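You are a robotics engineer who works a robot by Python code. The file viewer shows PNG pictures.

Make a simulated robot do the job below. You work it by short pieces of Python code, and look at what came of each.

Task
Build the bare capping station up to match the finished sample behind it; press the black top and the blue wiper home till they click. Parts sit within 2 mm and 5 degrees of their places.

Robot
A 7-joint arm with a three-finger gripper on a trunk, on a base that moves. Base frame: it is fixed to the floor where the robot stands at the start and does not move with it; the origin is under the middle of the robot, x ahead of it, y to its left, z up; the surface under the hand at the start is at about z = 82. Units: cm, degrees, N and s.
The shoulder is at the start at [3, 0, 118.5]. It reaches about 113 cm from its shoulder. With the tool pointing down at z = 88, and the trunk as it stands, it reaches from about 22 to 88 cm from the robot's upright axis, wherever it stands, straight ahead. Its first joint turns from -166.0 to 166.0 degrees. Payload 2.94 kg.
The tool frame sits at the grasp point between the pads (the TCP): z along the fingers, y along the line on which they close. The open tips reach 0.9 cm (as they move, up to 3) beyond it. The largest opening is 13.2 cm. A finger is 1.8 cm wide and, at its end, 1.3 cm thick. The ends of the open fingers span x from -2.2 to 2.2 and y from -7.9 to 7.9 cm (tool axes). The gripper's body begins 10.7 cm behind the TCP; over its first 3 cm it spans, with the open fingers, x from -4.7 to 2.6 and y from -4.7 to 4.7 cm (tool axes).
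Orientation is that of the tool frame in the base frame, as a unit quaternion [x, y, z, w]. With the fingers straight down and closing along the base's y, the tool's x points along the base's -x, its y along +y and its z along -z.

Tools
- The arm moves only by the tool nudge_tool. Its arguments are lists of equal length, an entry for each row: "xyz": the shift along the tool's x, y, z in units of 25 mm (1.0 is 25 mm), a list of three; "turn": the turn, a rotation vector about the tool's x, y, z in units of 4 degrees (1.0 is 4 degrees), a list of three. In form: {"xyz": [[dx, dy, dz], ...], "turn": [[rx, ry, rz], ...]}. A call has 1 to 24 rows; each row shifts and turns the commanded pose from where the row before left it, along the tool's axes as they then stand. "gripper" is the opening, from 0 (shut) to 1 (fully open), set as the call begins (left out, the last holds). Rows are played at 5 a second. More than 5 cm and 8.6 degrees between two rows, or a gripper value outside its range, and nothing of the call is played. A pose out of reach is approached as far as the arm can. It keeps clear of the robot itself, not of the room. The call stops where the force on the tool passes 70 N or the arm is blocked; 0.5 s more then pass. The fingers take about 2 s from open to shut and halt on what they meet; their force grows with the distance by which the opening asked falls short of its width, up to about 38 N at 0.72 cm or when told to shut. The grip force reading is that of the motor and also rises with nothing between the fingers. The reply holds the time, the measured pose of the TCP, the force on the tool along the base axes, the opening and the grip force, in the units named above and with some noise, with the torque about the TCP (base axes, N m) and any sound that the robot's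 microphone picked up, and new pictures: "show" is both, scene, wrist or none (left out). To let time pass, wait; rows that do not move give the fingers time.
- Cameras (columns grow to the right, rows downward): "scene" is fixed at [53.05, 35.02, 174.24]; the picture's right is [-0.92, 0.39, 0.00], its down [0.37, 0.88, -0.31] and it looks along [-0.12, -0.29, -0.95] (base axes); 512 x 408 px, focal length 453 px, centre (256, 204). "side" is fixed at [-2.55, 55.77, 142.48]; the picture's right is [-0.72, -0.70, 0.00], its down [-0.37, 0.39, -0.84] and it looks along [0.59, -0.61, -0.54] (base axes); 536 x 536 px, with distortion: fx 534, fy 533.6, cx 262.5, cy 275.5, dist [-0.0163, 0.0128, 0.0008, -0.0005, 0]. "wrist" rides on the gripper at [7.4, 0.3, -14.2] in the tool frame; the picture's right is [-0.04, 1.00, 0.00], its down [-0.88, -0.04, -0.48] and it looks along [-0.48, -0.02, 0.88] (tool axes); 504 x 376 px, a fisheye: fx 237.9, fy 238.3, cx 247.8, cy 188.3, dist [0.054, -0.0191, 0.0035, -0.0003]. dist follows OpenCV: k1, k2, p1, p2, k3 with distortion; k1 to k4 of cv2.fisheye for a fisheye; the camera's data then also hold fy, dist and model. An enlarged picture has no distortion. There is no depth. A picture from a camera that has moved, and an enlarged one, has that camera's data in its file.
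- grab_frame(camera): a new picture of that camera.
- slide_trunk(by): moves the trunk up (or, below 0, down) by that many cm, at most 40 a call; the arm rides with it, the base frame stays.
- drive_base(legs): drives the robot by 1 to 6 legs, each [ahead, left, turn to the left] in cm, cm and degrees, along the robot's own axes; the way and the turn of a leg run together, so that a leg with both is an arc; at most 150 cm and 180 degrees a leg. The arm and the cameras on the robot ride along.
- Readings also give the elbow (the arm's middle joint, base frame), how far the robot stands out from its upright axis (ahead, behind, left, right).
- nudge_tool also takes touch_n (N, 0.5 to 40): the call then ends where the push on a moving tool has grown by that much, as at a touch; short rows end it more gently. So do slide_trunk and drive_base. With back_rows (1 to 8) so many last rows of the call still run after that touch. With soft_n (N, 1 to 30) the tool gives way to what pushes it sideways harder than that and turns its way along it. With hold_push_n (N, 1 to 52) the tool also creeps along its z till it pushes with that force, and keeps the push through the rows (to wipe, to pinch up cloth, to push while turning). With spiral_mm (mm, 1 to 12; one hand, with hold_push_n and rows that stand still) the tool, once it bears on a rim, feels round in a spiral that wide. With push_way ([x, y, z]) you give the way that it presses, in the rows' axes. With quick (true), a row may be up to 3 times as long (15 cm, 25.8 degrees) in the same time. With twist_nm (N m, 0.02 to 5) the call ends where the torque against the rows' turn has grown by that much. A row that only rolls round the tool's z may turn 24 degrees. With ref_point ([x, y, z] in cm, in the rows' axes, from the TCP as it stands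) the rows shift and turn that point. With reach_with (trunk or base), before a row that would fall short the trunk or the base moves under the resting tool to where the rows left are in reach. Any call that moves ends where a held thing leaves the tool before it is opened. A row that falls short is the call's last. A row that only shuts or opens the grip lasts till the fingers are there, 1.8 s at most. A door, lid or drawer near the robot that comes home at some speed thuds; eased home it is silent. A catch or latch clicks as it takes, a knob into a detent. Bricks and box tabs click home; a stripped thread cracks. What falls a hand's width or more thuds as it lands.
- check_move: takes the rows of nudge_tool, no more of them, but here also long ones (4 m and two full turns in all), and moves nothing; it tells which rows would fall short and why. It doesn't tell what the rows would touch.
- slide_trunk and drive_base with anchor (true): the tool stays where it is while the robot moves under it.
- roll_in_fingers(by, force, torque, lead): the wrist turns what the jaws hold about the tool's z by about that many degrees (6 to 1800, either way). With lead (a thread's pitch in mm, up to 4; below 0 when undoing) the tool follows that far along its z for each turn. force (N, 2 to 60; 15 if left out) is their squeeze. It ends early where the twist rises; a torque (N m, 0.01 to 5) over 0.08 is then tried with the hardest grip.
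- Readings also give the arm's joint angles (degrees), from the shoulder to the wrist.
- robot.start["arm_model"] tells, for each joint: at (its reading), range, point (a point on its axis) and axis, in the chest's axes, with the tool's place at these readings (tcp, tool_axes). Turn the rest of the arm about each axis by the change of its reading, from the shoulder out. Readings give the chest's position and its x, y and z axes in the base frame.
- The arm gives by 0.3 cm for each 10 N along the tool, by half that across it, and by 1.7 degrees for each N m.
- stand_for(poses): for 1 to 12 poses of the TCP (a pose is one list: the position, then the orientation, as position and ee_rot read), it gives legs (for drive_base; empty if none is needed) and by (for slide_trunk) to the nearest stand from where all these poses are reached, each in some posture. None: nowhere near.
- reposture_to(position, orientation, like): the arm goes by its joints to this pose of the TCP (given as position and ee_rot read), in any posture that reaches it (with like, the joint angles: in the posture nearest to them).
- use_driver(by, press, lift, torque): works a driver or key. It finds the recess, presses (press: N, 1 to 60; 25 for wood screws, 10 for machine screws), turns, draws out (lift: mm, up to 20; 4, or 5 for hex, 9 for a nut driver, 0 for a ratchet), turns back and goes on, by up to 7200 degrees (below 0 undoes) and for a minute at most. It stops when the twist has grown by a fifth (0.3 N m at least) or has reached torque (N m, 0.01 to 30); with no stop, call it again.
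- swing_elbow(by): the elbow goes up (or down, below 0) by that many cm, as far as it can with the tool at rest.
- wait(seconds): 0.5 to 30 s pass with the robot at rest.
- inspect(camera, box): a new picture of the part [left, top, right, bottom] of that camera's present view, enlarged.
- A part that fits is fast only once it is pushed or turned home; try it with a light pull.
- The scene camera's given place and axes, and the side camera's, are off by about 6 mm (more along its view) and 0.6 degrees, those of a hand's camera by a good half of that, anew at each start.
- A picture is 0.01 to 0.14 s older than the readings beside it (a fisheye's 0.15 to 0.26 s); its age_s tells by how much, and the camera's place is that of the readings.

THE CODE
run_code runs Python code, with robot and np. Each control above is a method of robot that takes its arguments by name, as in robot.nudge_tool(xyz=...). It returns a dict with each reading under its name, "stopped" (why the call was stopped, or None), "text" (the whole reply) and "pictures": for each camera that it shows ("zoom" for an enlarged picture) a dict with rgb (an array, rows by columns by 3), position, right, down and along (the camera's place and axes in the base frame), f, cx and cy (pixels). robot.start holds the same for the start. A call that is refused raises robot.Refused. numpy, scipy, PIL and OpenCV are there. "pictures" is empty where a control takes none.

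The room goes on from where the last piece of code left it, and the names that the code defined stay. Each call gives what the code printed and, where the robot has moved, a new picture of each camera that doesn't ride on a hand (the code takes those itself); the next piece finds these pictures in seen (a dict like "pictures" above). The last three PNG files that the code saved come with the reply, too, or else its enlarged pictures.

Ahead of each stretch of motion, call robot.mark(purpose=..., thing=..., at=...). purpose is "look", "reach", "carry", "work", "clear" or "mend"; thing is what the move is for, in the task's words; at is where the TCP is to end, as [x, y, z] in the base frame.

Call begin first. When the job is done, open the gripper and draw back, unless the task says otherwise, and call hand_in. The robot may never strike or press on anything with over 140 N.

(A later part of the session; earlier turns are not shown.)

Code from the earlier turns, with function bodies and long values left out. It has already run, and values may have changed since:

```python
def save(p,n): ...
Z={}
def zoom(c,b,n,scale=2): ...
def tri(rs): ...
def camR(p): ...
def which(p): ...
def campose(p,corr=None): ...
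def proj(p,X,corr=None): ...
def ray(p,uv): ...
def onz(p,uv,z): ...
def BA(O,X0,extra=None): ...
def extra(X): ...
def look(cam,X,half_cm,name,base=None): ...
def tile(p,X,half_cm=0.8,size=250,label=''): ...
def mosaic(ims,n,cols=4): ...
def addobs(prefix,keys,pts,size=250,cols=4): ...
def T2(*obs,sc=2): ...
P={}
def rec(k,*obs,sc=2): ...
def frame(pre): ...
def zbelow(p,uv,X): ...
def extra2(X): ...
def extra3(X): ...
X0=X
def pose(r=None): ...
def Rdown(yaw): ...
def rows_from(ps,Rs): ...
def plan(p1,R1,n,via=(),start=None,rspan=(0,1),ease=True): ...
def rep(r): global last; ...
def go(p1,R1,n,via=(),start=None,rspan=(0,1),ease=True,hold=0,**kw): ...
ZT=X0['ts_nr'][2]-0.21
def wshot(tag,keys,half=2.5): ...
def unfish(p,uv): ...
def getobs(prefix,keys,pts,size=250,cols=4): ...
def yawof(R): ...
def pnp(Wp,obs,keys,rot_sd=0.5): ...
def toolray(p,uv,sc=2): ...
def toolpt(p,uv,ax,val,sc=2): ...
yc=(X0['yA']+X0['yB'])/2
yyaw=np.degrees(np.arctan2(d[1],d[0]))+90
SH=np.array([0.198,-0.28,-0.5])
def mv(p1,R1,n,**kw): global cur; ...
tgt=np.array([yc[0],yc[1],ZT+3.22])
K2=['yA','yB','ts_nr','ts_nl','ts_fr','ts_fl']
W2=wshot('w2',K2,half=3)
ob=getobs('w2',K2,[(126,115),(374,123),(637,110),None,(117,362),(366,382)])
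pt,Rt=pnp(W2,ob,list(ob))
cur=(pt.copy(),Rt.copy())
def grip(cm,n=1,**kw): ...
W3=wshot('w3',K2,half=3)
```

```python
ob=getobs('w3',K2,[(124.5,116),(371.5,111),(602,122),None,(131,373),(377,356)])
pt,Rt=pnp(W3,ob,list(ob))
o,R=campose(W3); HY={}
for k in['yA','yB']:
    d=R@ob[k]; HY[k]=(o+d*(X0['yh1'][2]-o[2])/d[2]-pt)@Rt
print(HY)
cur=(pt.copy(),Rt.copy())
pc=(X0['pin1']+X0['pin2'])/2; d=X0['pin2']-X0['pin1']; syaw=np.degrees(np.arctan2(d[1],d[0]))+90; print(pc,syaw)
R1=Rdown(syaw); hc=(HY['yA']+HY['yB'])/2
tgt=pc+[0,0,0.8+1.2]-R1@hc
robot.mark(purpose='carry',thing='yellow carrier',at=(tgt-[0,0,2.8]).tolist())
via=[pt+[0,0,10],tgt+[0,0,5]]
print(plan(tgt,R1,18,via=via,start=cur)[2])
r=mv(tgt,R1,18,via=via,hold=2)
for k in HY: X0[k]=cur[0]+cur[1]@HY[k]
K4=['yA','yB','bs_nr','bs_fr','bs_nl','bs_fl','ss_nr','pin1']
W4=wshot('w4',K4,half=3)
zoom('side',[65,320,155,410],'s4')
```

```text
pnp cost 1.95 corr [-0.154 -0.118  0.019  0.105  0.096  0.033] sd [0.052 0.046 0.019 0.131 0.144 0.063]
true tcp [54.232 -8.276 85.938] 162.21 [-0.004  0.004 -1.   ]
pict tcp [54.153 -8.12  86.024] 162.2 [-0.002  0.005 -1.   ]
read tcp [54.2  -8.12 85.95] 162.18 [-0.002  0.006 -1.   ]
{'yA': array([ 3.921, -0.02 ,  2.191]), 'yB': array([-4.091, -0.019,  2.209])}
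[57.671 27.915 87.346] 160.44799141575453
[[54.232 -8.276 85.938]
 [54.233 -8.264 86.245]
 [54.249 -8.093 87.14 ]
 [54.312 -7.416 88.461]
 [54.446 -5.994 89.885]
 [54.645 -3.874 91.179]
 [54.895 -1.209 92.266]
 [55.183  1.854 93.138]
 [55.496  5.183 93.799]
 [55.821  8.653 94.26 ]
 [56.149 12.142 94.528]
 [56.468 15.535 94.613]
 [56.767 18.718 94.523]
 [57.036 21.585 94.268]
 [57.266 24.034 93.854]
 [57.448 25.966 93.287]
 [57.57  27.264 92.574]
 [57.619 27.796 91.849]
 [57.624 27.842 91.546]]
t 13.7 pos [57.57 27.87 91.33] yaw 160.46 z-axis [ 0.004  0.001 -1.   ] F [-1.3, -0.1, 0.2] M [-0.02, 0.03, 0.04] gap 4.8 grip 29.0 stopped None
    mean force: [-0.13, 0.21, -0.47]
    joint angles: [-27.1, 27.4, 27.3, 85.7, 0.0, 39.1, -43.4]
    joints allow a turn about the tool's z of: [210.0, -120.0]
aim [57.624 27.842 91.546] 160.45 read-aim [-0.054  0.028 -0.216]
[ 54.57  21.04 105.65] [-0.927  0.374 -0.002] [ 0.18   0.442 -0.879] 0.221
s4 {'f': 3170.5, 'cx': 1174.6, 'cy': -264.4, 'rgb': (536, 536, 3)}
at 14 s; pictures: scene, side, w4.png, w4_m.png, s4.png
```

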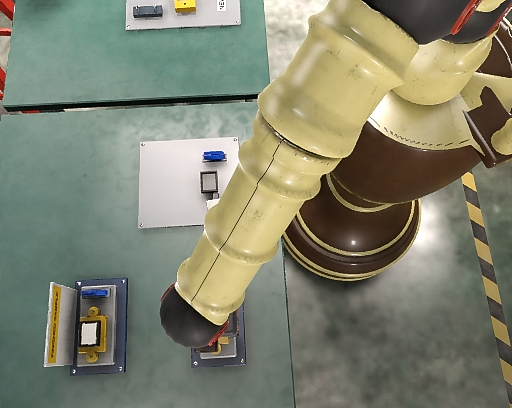

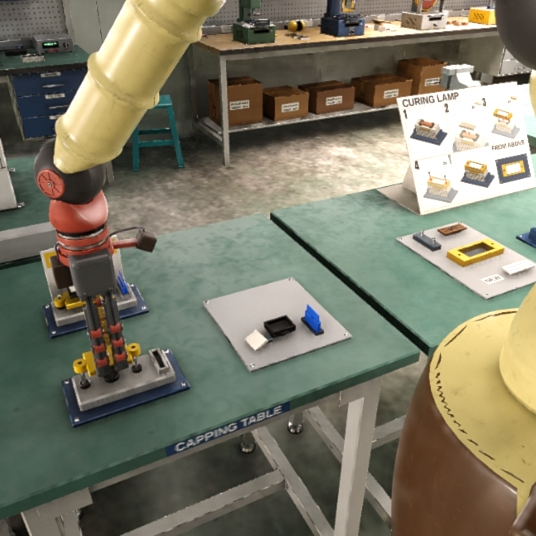

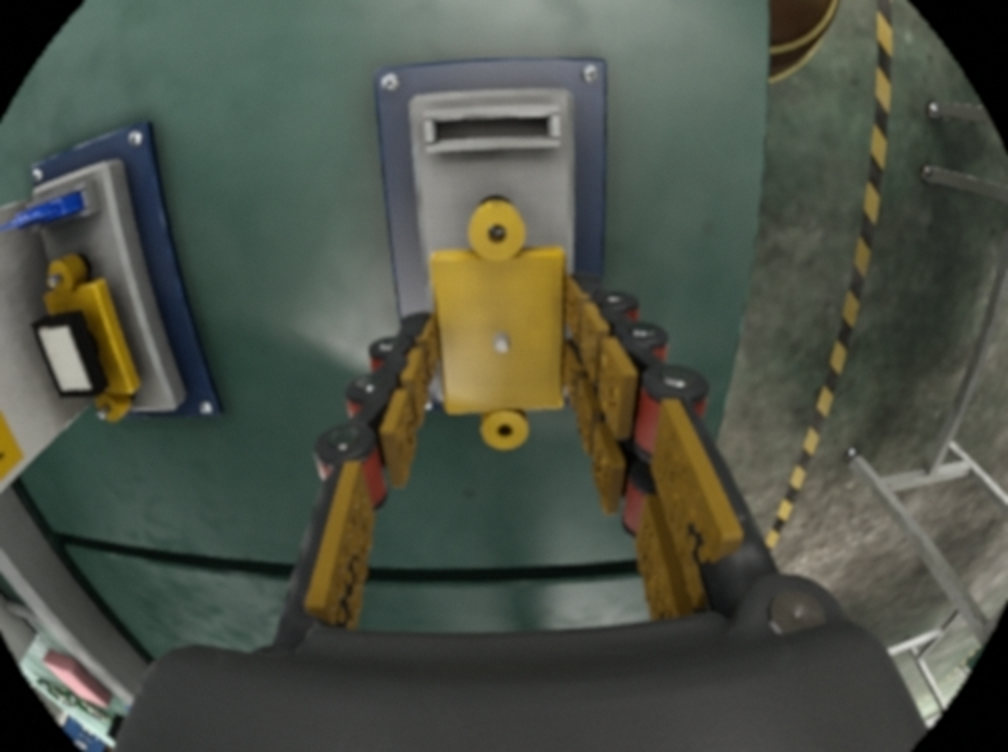

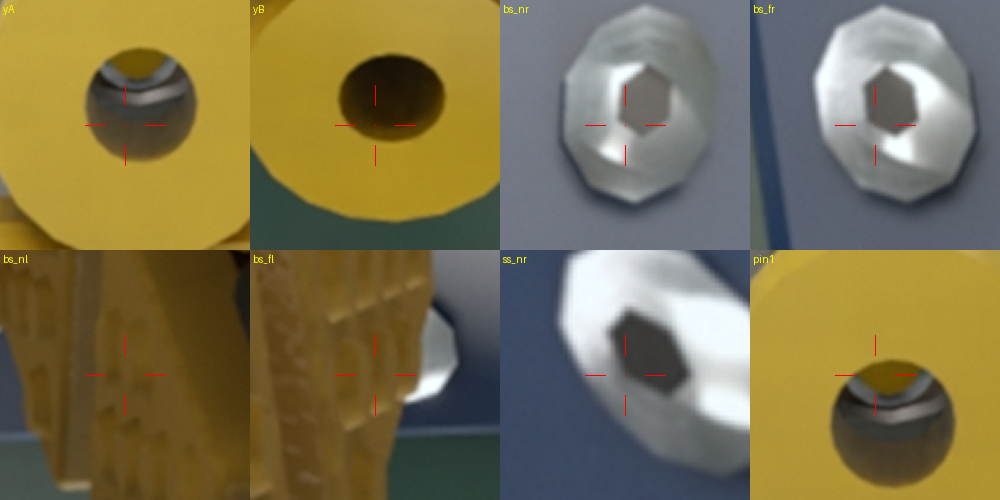

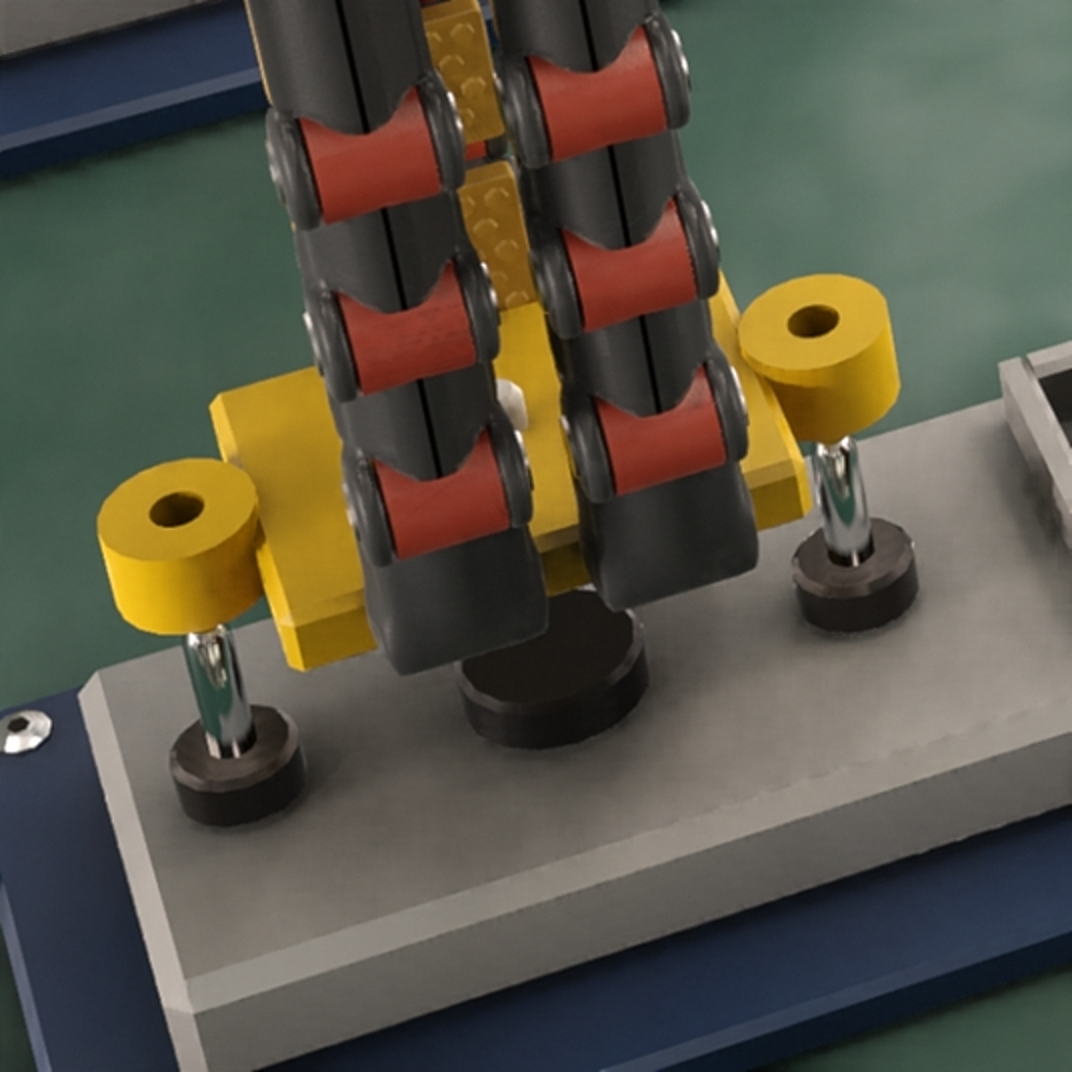

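```python
ob=getobs('w4',K4,[(141,104),(392,98),(644,100),(890,101),None,None,(650,352),None])
K4b=['ss_nl','ss_fr']
W4=wshot('w4',K4b,half=3)
pt,Rt=pnp(W4,ob,['bs_nr','bs_fr','ss_nr'],rot_sd=0.12)
o,R=campose(W4)
for k,uv,pin in[('yA',(813.5,321),'pin1'),('yB',(176.5,509),'pin2')]:
    X,e=tri([(o,R@ob[k]),ray(Z['s4'],np.array(uv)/2)]); print(k,X,e,X-X0[pin],(X-pt)@Rt)
```

```text
[ 54.57  21.04 105.65] [-0.927  0.374 -0.002] [ 0.18   0.442 -0.879] 0.221
pnp cost 0.24 corr [-0.195 -0.057  0.029 -0.    -0.035  0.018] sd [0.044 0.044 0.039 0.119 0.088 0.071]
true tcp [57.597 27.849 91.426] 160.5 [ 0.003 -0.001 -1.   ]
pict tcp [57.421 27.959 91.478] 160.53 [ 0.002 -0.    -1.   ]
read tcp [57.57 27.87 91.33] 160.46 [ 0.004  0.001 -1.   ]
yA [56.312 24.144 89.28 ] [np.float64(0.007528871834322465), np.float64(0.007528871834315478)] [-0.02  -0.003  1.932] [ 3.922 -0.02   2.145]
yB [58.985 31.683 89.257] [np.float64(0.009449852947108343), np.float64(0.009449852947116005)] [-0.024 -0.001  1.914] [-4.077 -0.023  2.17 ]
at 14 s; pictures: w4.png, w4_m.png
```

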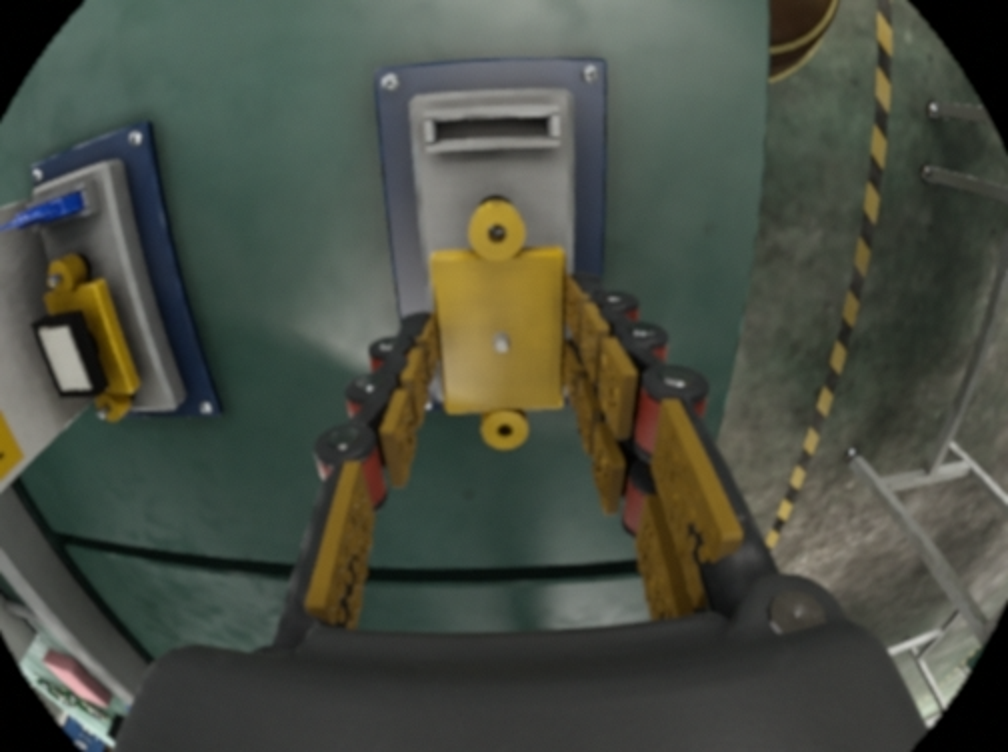

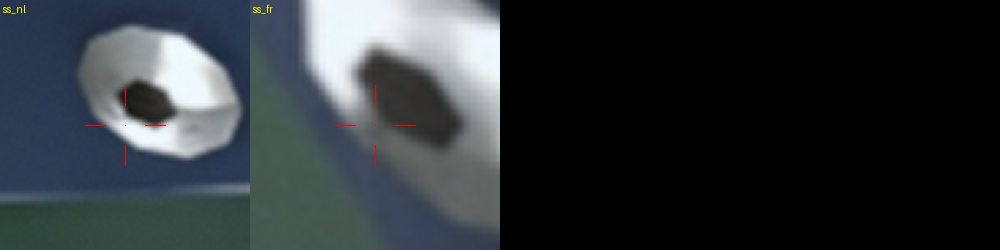

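```python
cur=(pt.copy(),Rt.copy())
tgt=pt+[0.02,0.0,-2.76]
r=mv(tgt,Rt,10,touch_n=8,ease=False,hold=2)
zoom('side',[65,320,155,410],'s5')
```

```text
t 16.3 pos [57.48 27.95 88.68] yaw 160.46 z-axis [ 0.002  0.001 -1.   ] F [-0.5, 2.2, 1.6] M [0.03, 0.02, -0.06] gap 4.8 grip 29.1 stopped None
    mean force: [-0.76, 1.51, 1.55]
    joint angles: [-27.0, 29.5, 28.3, 84.8, 0.1, 36.8, -43.6]
    joints allow a turn about the tool's z of: [210.0, -120.0]
aim [57.617 27.849 88.666] 160.5 read-aim [-0.137  0.101  0.014]
s5 {'f': 3170.5, 'cx': 1174.6, 'cy': -264.4, 'rgb': (536, 536, 3)}
at 16 s; pictures: scene, side, s5.png
```

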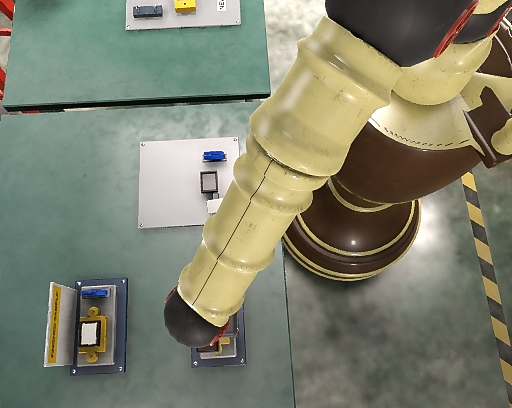

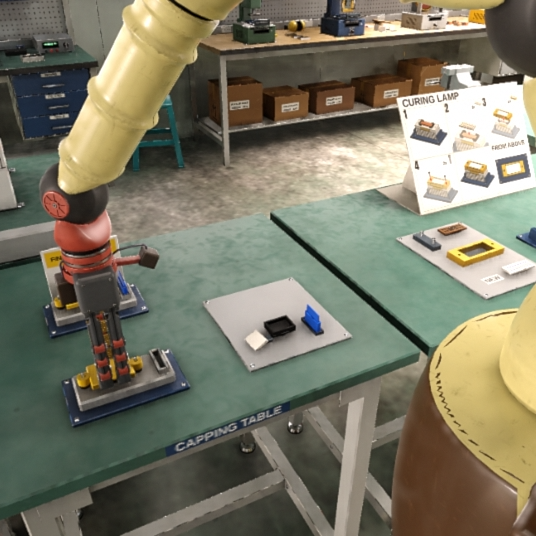

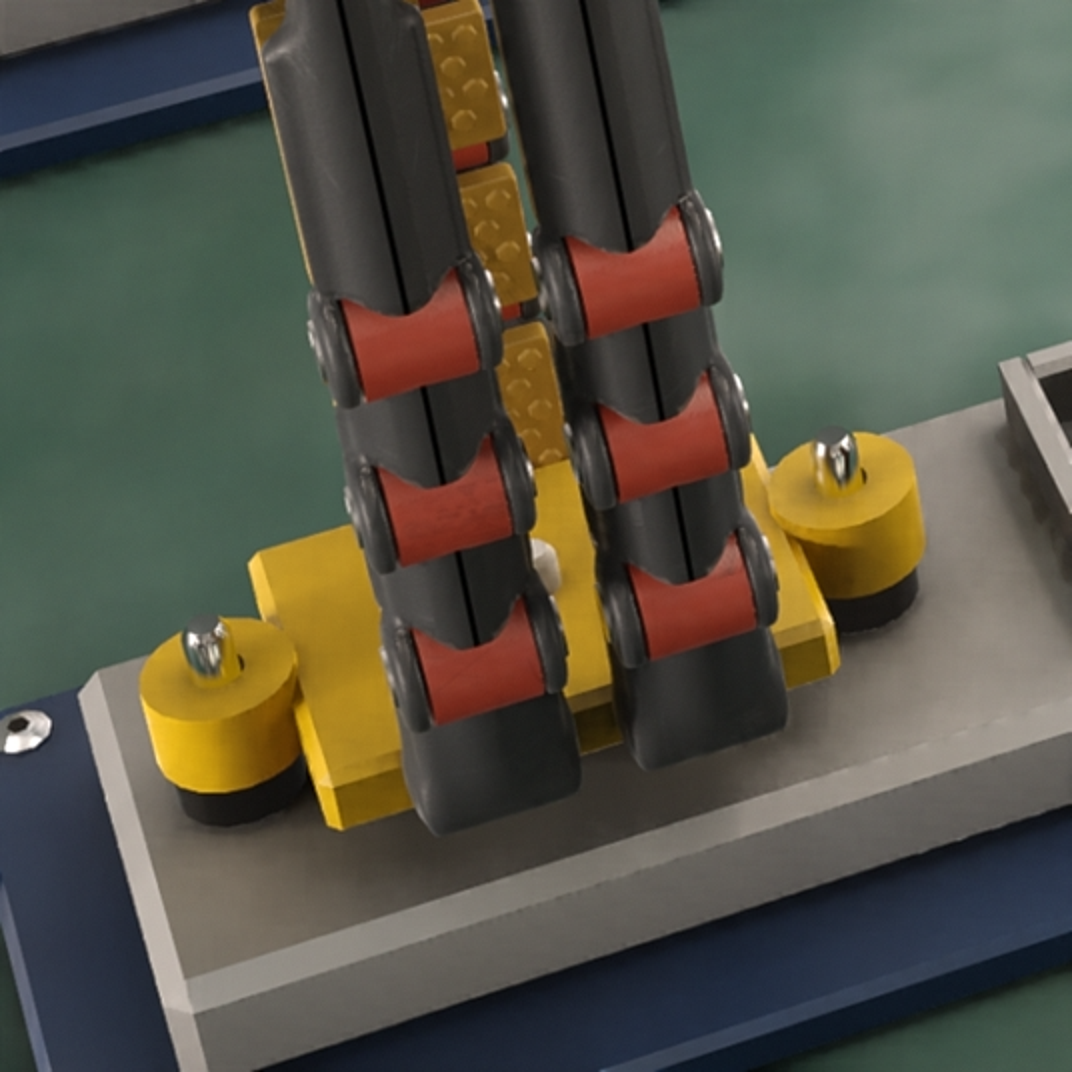

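```python
robot.mark(purpose='clear',thing='yellow carrier',at=cur[0].tolist())
r=grip(5.8,1)
kc=np.mean([P[k] for k in('k_fr','k_nr','k_nl','k_fl')],0)+SH; kyaw=160.9; print(kc)
tgt=np.array([kc[0],kc[1],89.3])
robot.mark(purpose='reach',thing='black top',at=[kc[0],kc[1],86.4])
via=[cur[0]+[0,0,8],cur[0]+[0,0,7],tgt+[0,0,6]]
print(plan(tgt,Rdown(kyaw),17,via=via,start=cur)[2])
r=mv(tgt,Rdown(kyaw),17,via=via,hold=2)
for k in('k_fr','k_nr','k_nl','k_fl'): X0[k]=P[k]+SH
K6=['ts_nr','ts_nl','ts_fl','ts_fr','k_fr','k_nr','k_nl','k_fl']
W6=wshot('w6',K6,half=3)
zoom('side',[65,320,155,410],'s6')
```

```text
t 17.3 pos [57.47 27.87 88.52] yaw 160.37 z-axis [ 0.008 -0.001 -1.   ] F [-0.1, -0.2, 0.6] M [-0.01, 0.0, 0.01] gap 5.82 grip 0.1 stopped None
    mean force: [0.04, 1.22, 0.8]
    joint angles: [-27.2, 29.5, 28.5, 85.0, -0.5, 36.3, -42.8]
    joints allow a turn about the tool's z of: [210.0, -120.0]
[48.398 -0.413 84.435]
[[57.617 27.849 88.666]
 [57.617 27.849 88.97 ]
 [57.615 27.842 89.871]
 [57.584 27.748 91.335]
 [57.371 27.094 93.171]
 [56.74  25.159 94.433]
 [55.886 22.541 94.908]
 [54.935 19.625 95.   ]
 [53.932 16.551 94.871]
 [52.915 13.433 94.583]
 [51.919 10.382 94.166]
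 [50.982  7.508 93.632]
 [50.137  4.918 92.988]
 [49.42   2.721 92.232]
 [48.868  1.029 91.362]
 [48.525 -0.024 90.409]
 [48.407 -0.386 89.602]
 [48.398 -0.413 89.3  ]]
t 21.2 pos [48.26 -0.41 89.34] yaw 161.04 z-axis [-0.002 -0.001 -1.   ] F [0.8, 0.5, 0.0] M [-0.02, -0.03, -0.01] gap 5.82 grip 0.0 stopped None
    mean force: [0.21, 0.2, -0.09]
    joint angles: [0.6, 11.2, 37.0, 107.2, -0.2, 24.4, -71.4]
    joints allow a turn about the tool's z of: [240.0, -100.0]
aim [48.398 -0.413 89.3  ] 160.9 read-aim [-0.138  0.003  0.04 ]
[ 45.55  -7.09 103.63] [-0.931  0.366 -0.002] [ 0.175  0.44  -0.881] 0.217
s6 {'f': 3170.5, 'cx': 1174.6, 'cy': -264.4, 'rgb': (536, 536, 3)}
at 21 s; pictures: scene, side, w6.png, w6_m.png, s6.png
```

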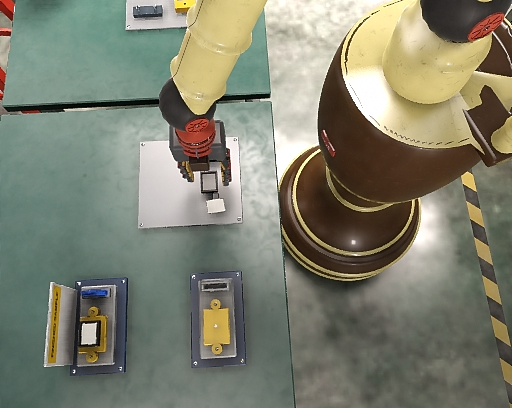

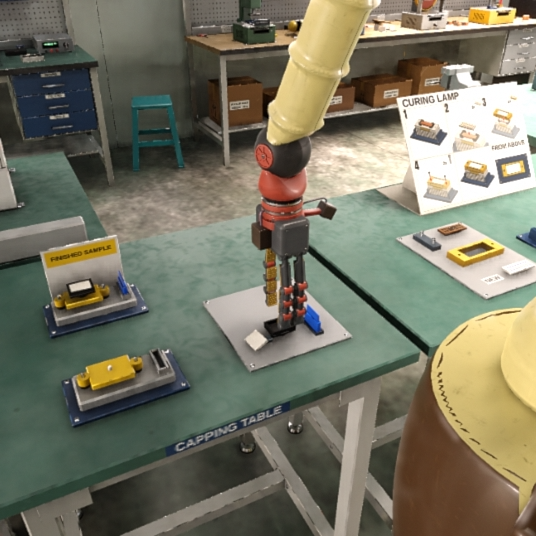

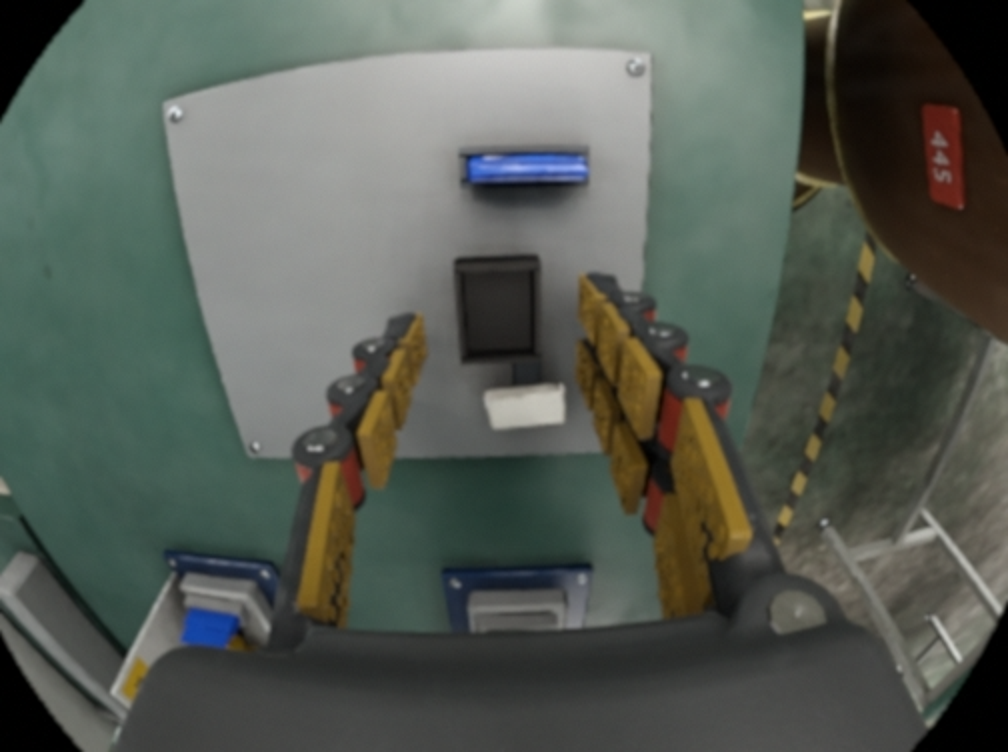

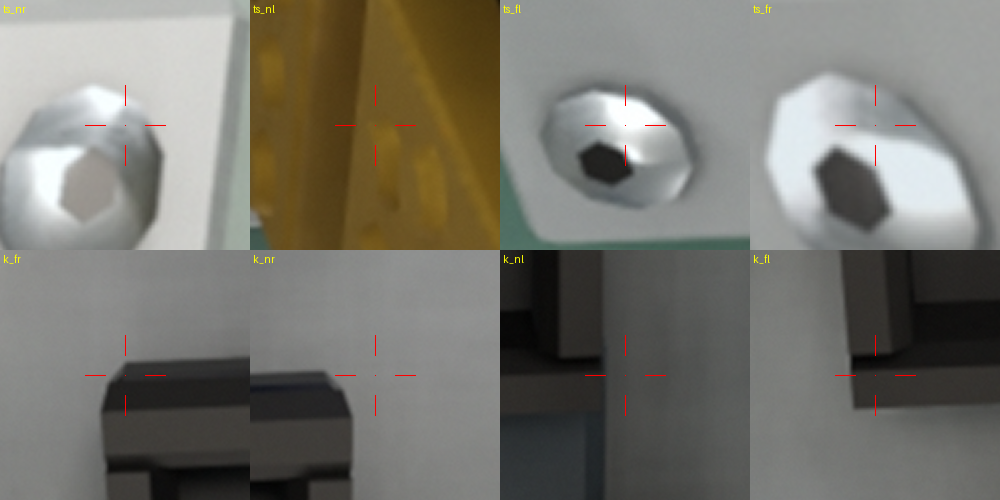

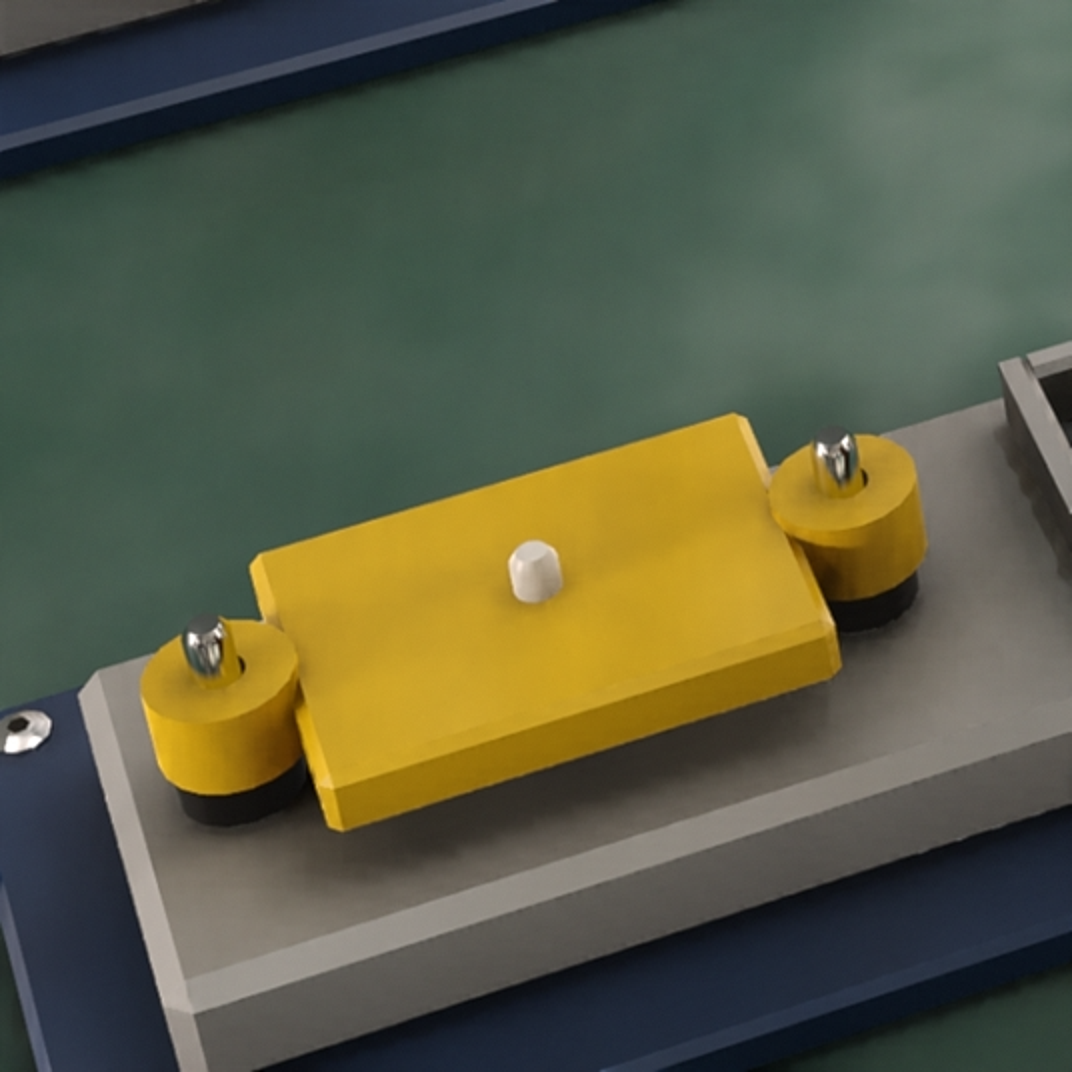

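```python
ob=getobs('w6',K6,[(88,186),None,(606,163),(852,189),(102,413),(353,416),(604,412),(853,409)])
pt,Rt=pnp(W6,ob,['ts_nr','ts_fl','ts_fr'],rot_sd=0.12)
o,R=campose(W6)
KK=['k_fr','k_nr','k_nl','k_fl']
for k in KK:
    d=R@ob[k]; X=o+d*(ZT+1.9-o[2])/d[2]; print(k,X,X-X0[k]); X0[k]=X
def rectpose(Q):
    c=np.mean(Q,0); d=Q[2]-Q[1]+Q[3]-Q[0]; e=Q[1]-Q[0]+Q[2]-Q[3]
    return c,np.degrees(np.arctan2(d[1],d[0]))+90,np.degrees(np.arctan2(e[1],e[0])),np.linalg.norm(d)/2,np.linalg.norm(e)/2
print(rectpose([X0[k] for k in KK]))
zoom('scene',[198,300,238,356],'c6')
zoom('wrist',[230,170,295,225],'w6_pad')
```

```text
pnp cost 0.53 corr [-0.07  -0.291 -0.058 -0.033  0.02   0.024] sd [0.047 0.036 0.024 0.079 0.099 0.062]
true tcp [48.278 -0.474 89.349] 161.04 [ 0.001 -0.003 -1.   ]
pict tcp [48.318 -0.193 89.431] 161.05 [ 0.001 -0.004 -1.   ]
read tcp [48.26 -0.41 89.34] 161.04 [-0.002 -0.001 -1.   ]
k_fr [49.315 -3.145 84.447] [-0.004 -0.009 -0.008]
k_nr [45.954 -2.001 84.447] [-0.02   0.004  0.033]
k_nl [47.444  2.335 84.447] [-0.023  0.008  0.022]
k_fl [50.82   1.151 84.447] [-0.01  -0.01   0.003]
(array([48.383, -0.415, 84.447]), np.float64(160.86253889641154), np.float64(160.93245483490315), np.float64(4.568512495651152), np.float64(3.563276487155474))
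c6 {'f': 3297.2, 'cx': 532.9, 'cy': -699.4, 'rgb': (408, 512, 3)}
w6_pad {'f': 1816.1, 'cx': 137.2, 'cy': 180.2, 'rgb': (504, 504, 3)}
at 21 s; pictures: c6.png, w6_pad.png
```

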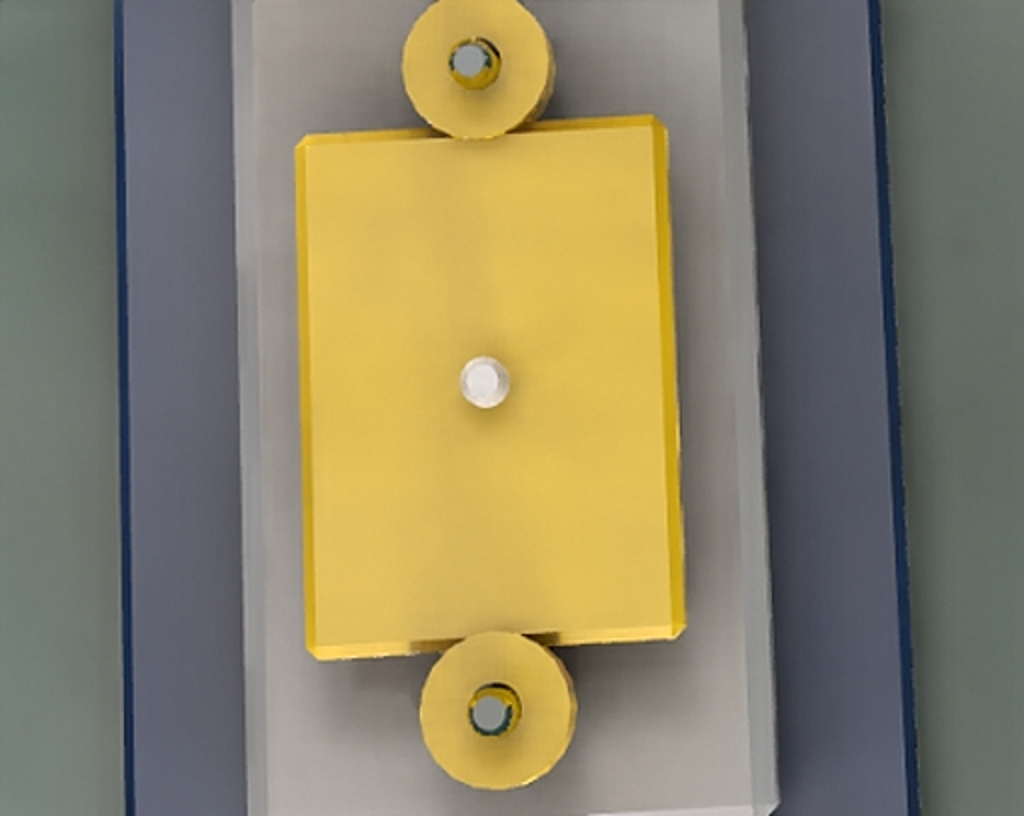

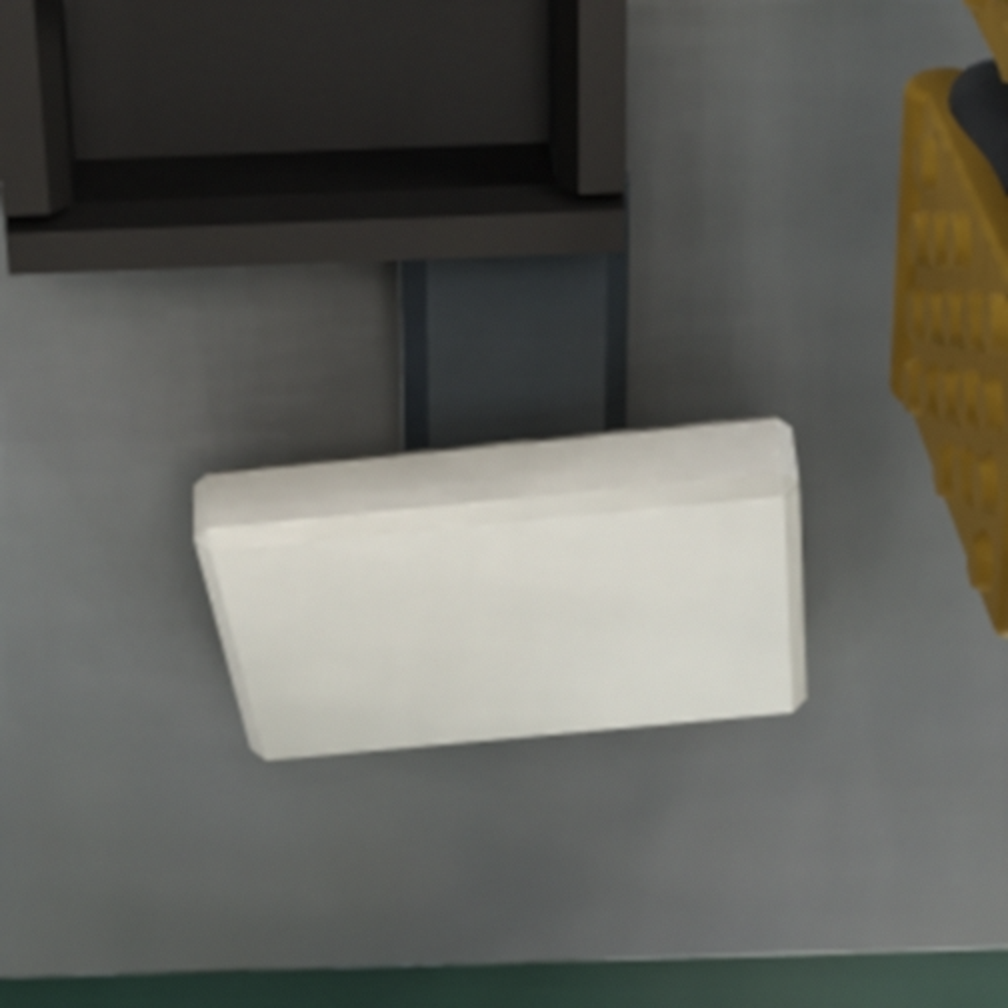

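```python
STUD,e=T2(('c6',483,381),('s6',532,550)); print('stud',STUD,e,STUD-pc)
PD={}
for k,a,b in [('fu',(210,542),(415,216)),('nu',(784,497),(716,499)),('nd',(793,711),(398,765)),('fd',(269,758),(104,470))]:
    PD[k],e=T2(('w6_pad',)+a,('s_pad2',)+b); print(k,PD[k],e,proj(Z['c_pad2'],PD[k])*2)
kc,kyaw,_,_,_=rectpose([X0[k] for k in KK])
cur=(pt.copy(),Rt.copy())
r=mv([kc[0],kc[1],86.33],Rdown(160.9),6,hold=1)
K7=['ts_nr','ts_fl','ts_fr','bs_fr']+KK
W7=wshot('w7',K7,half=3)
zoom('side',[240,280,320,360],'s7')
```

```text
stud [57.658 27.886 86.968] [0. 0.] [-0.013 -0.03  -0.378]
fu [50.521  3.458 84.111] [0.03 0.03] [247.967 364.117]
nu [47.123  4.327 84.285] [0.01 0.01] [700.504 292.173]
nd [47.632  6.55  83.254] [0.02 0.02] [754.861 611.745]
fd [51.013  5.712 83.137] [0.03 0.03] [306.509 684.063]
t 22.9 pos [48.39 -0.24 86.3 ] yaw 161.04 z-axis [-0.002 -0.001 -1.   ] F [-0.3, 0.2, 0.5] M [-0.01, 0.03, -0.02] gap 5.82 grip 0.1 stopped None
    joint angles: [0.3, 14.4, 38.6, 105.5, -0.2, 21.3, -71.1]
    joints allow a turn about the tool's z of: [240.0, -100.0]
aim [48.383 -0.415 86.33 ] 160.9 read-aim [ 0.007  0.175 -0.03 ]
[ 45.65  -7.16 100.71] [-0.93   0.367 -0.   ] [ 0.174  0.44  -0.881] 0.224
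s7 {'f': 3571.7, 'cx': 150.9, 'cy': -30.1, 'rgb': (536, 536, 3)}
at 23 s; pictures: scene, side, w7.png, w7_m.png, s7.png
```

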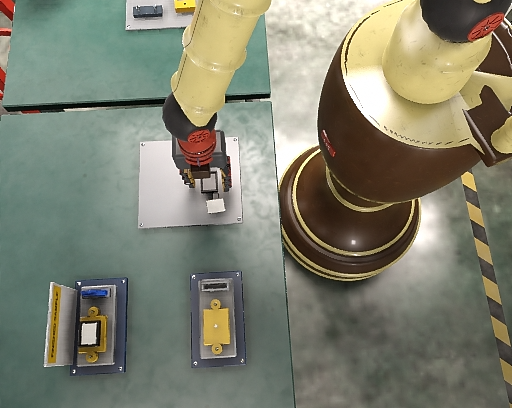

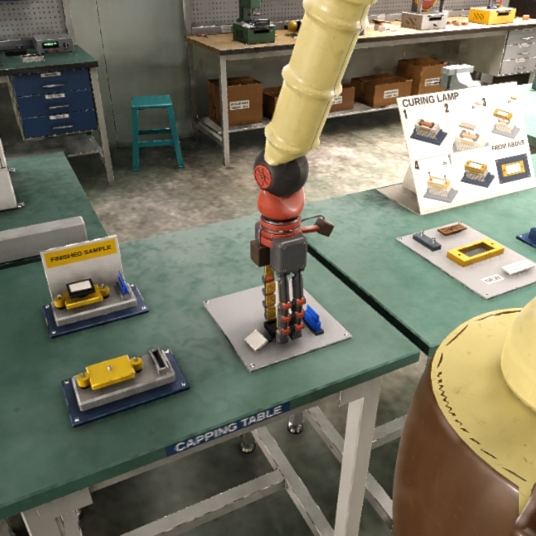

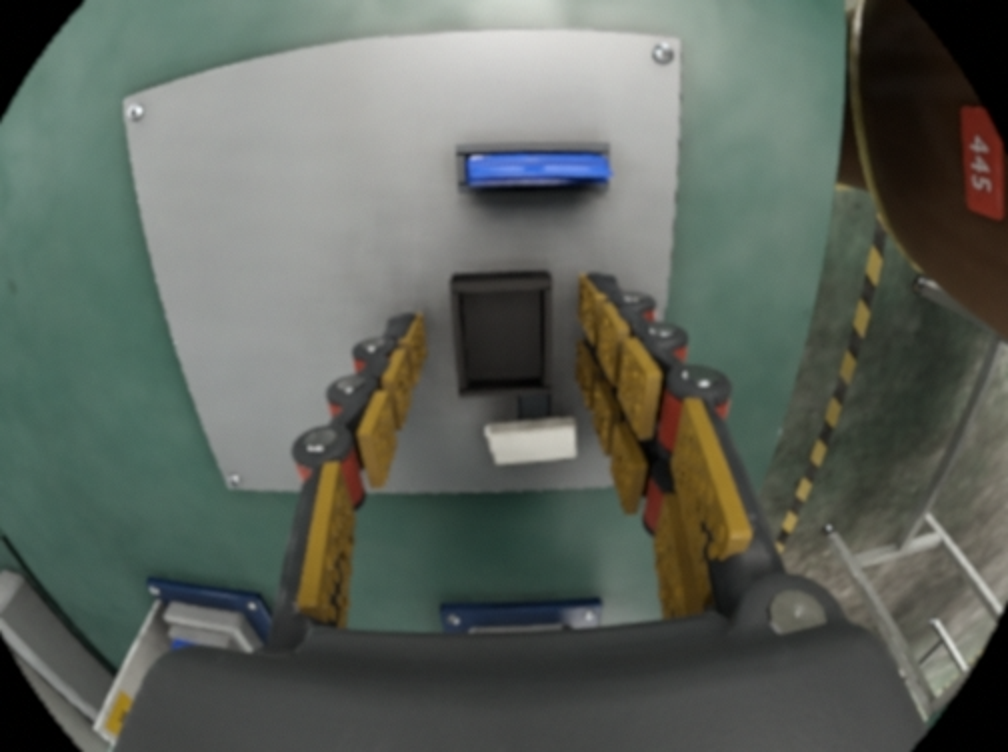

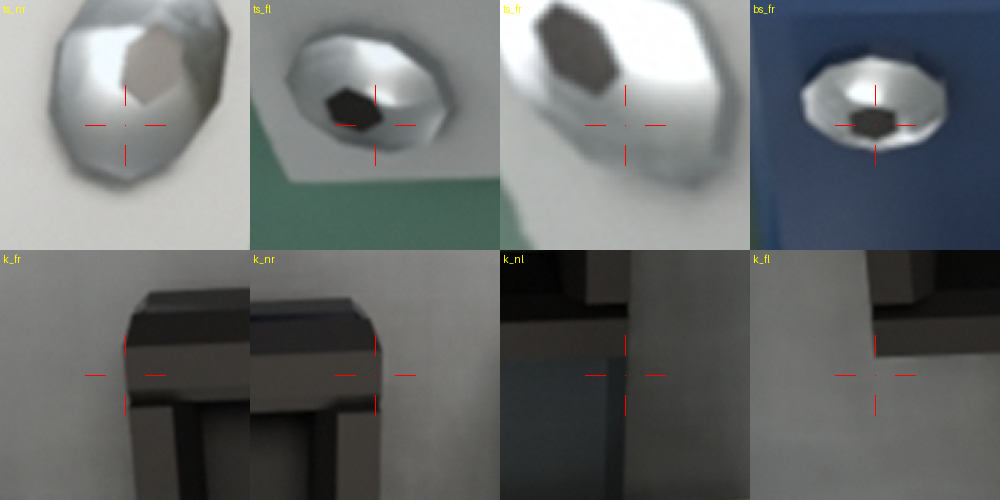

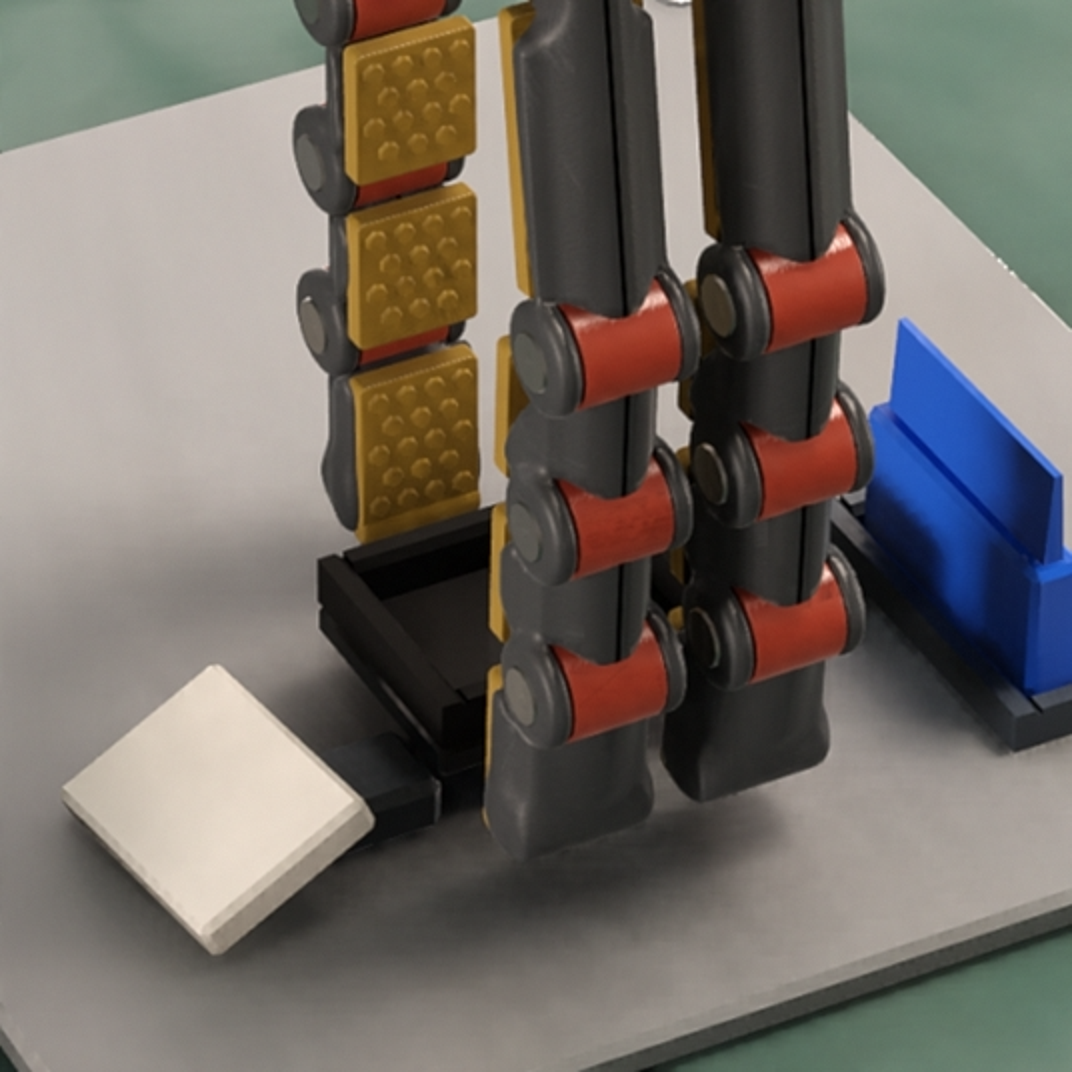

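```python
ob=getobs('w7',K7,[(153,65),(354,110),(577,49),(873,123),(124,348),(382,350),(628,356),(875,357)])
pt,Rt=pnp(W7,ob,K7)
off=(kc-pt)@Rt; print(off)
if abs(off[0])<0.2 and abs(off[1])<0.15:
    cur=(pt.copy(),Rt.copy())
    r=grip(2.6,2)
    W8=wshot('w8',K7,half=3)
    zoom('side',[240,280,320,360],'s8')
```

```text
pnp cost 2.05 corr [-0.08  -0.179  0.148 -0.047 -0.004 -0.043] sd [0.027 0.018 0.015 0.047 0.076 0.039]
true tcp [48.45  -0.365 86.299] 161.03 [-0.    -0.003 -1.   ]
pict tcp [48.402 -0.263 86.508] 161.0 [-0.001 -0.004 -1.   ]
read tcp [48.39 -0.24 86.3 ] 161.04 [-0.002 -0.001 -1.   ]
[0.064 0.048 1.852]
t 24.3 pos [48.36 -0.22 86.34] yaw 161.04 z-axis [ 0.002  0.004 -1.   ] F [-1.4, -0.4, 2.0] M [0.01, 0.02, 0.05] gap 3.61 grip 33.9 stopped None
    mean force: [-0.75, 0.08, 0.9]
    joint angles: [0.5, 14.3, 38.6, 105.5, 0.9, 21.2, -72.5]
    joints allow a turn about the tool's z of: [240.0, -100.0]
[ 45.53  -7.12 100.56] [-0.931  0.366  0.001] [ 0.175  0.448 -0.877] 0.229
s8 {'f': 3571.7, 'cx': 150.9, 'cy': -30.1, 'rgb': (536, 536, 3)}
at 24 s; pictures: scene, side, w8.png, w8_m.png, s8.png
```

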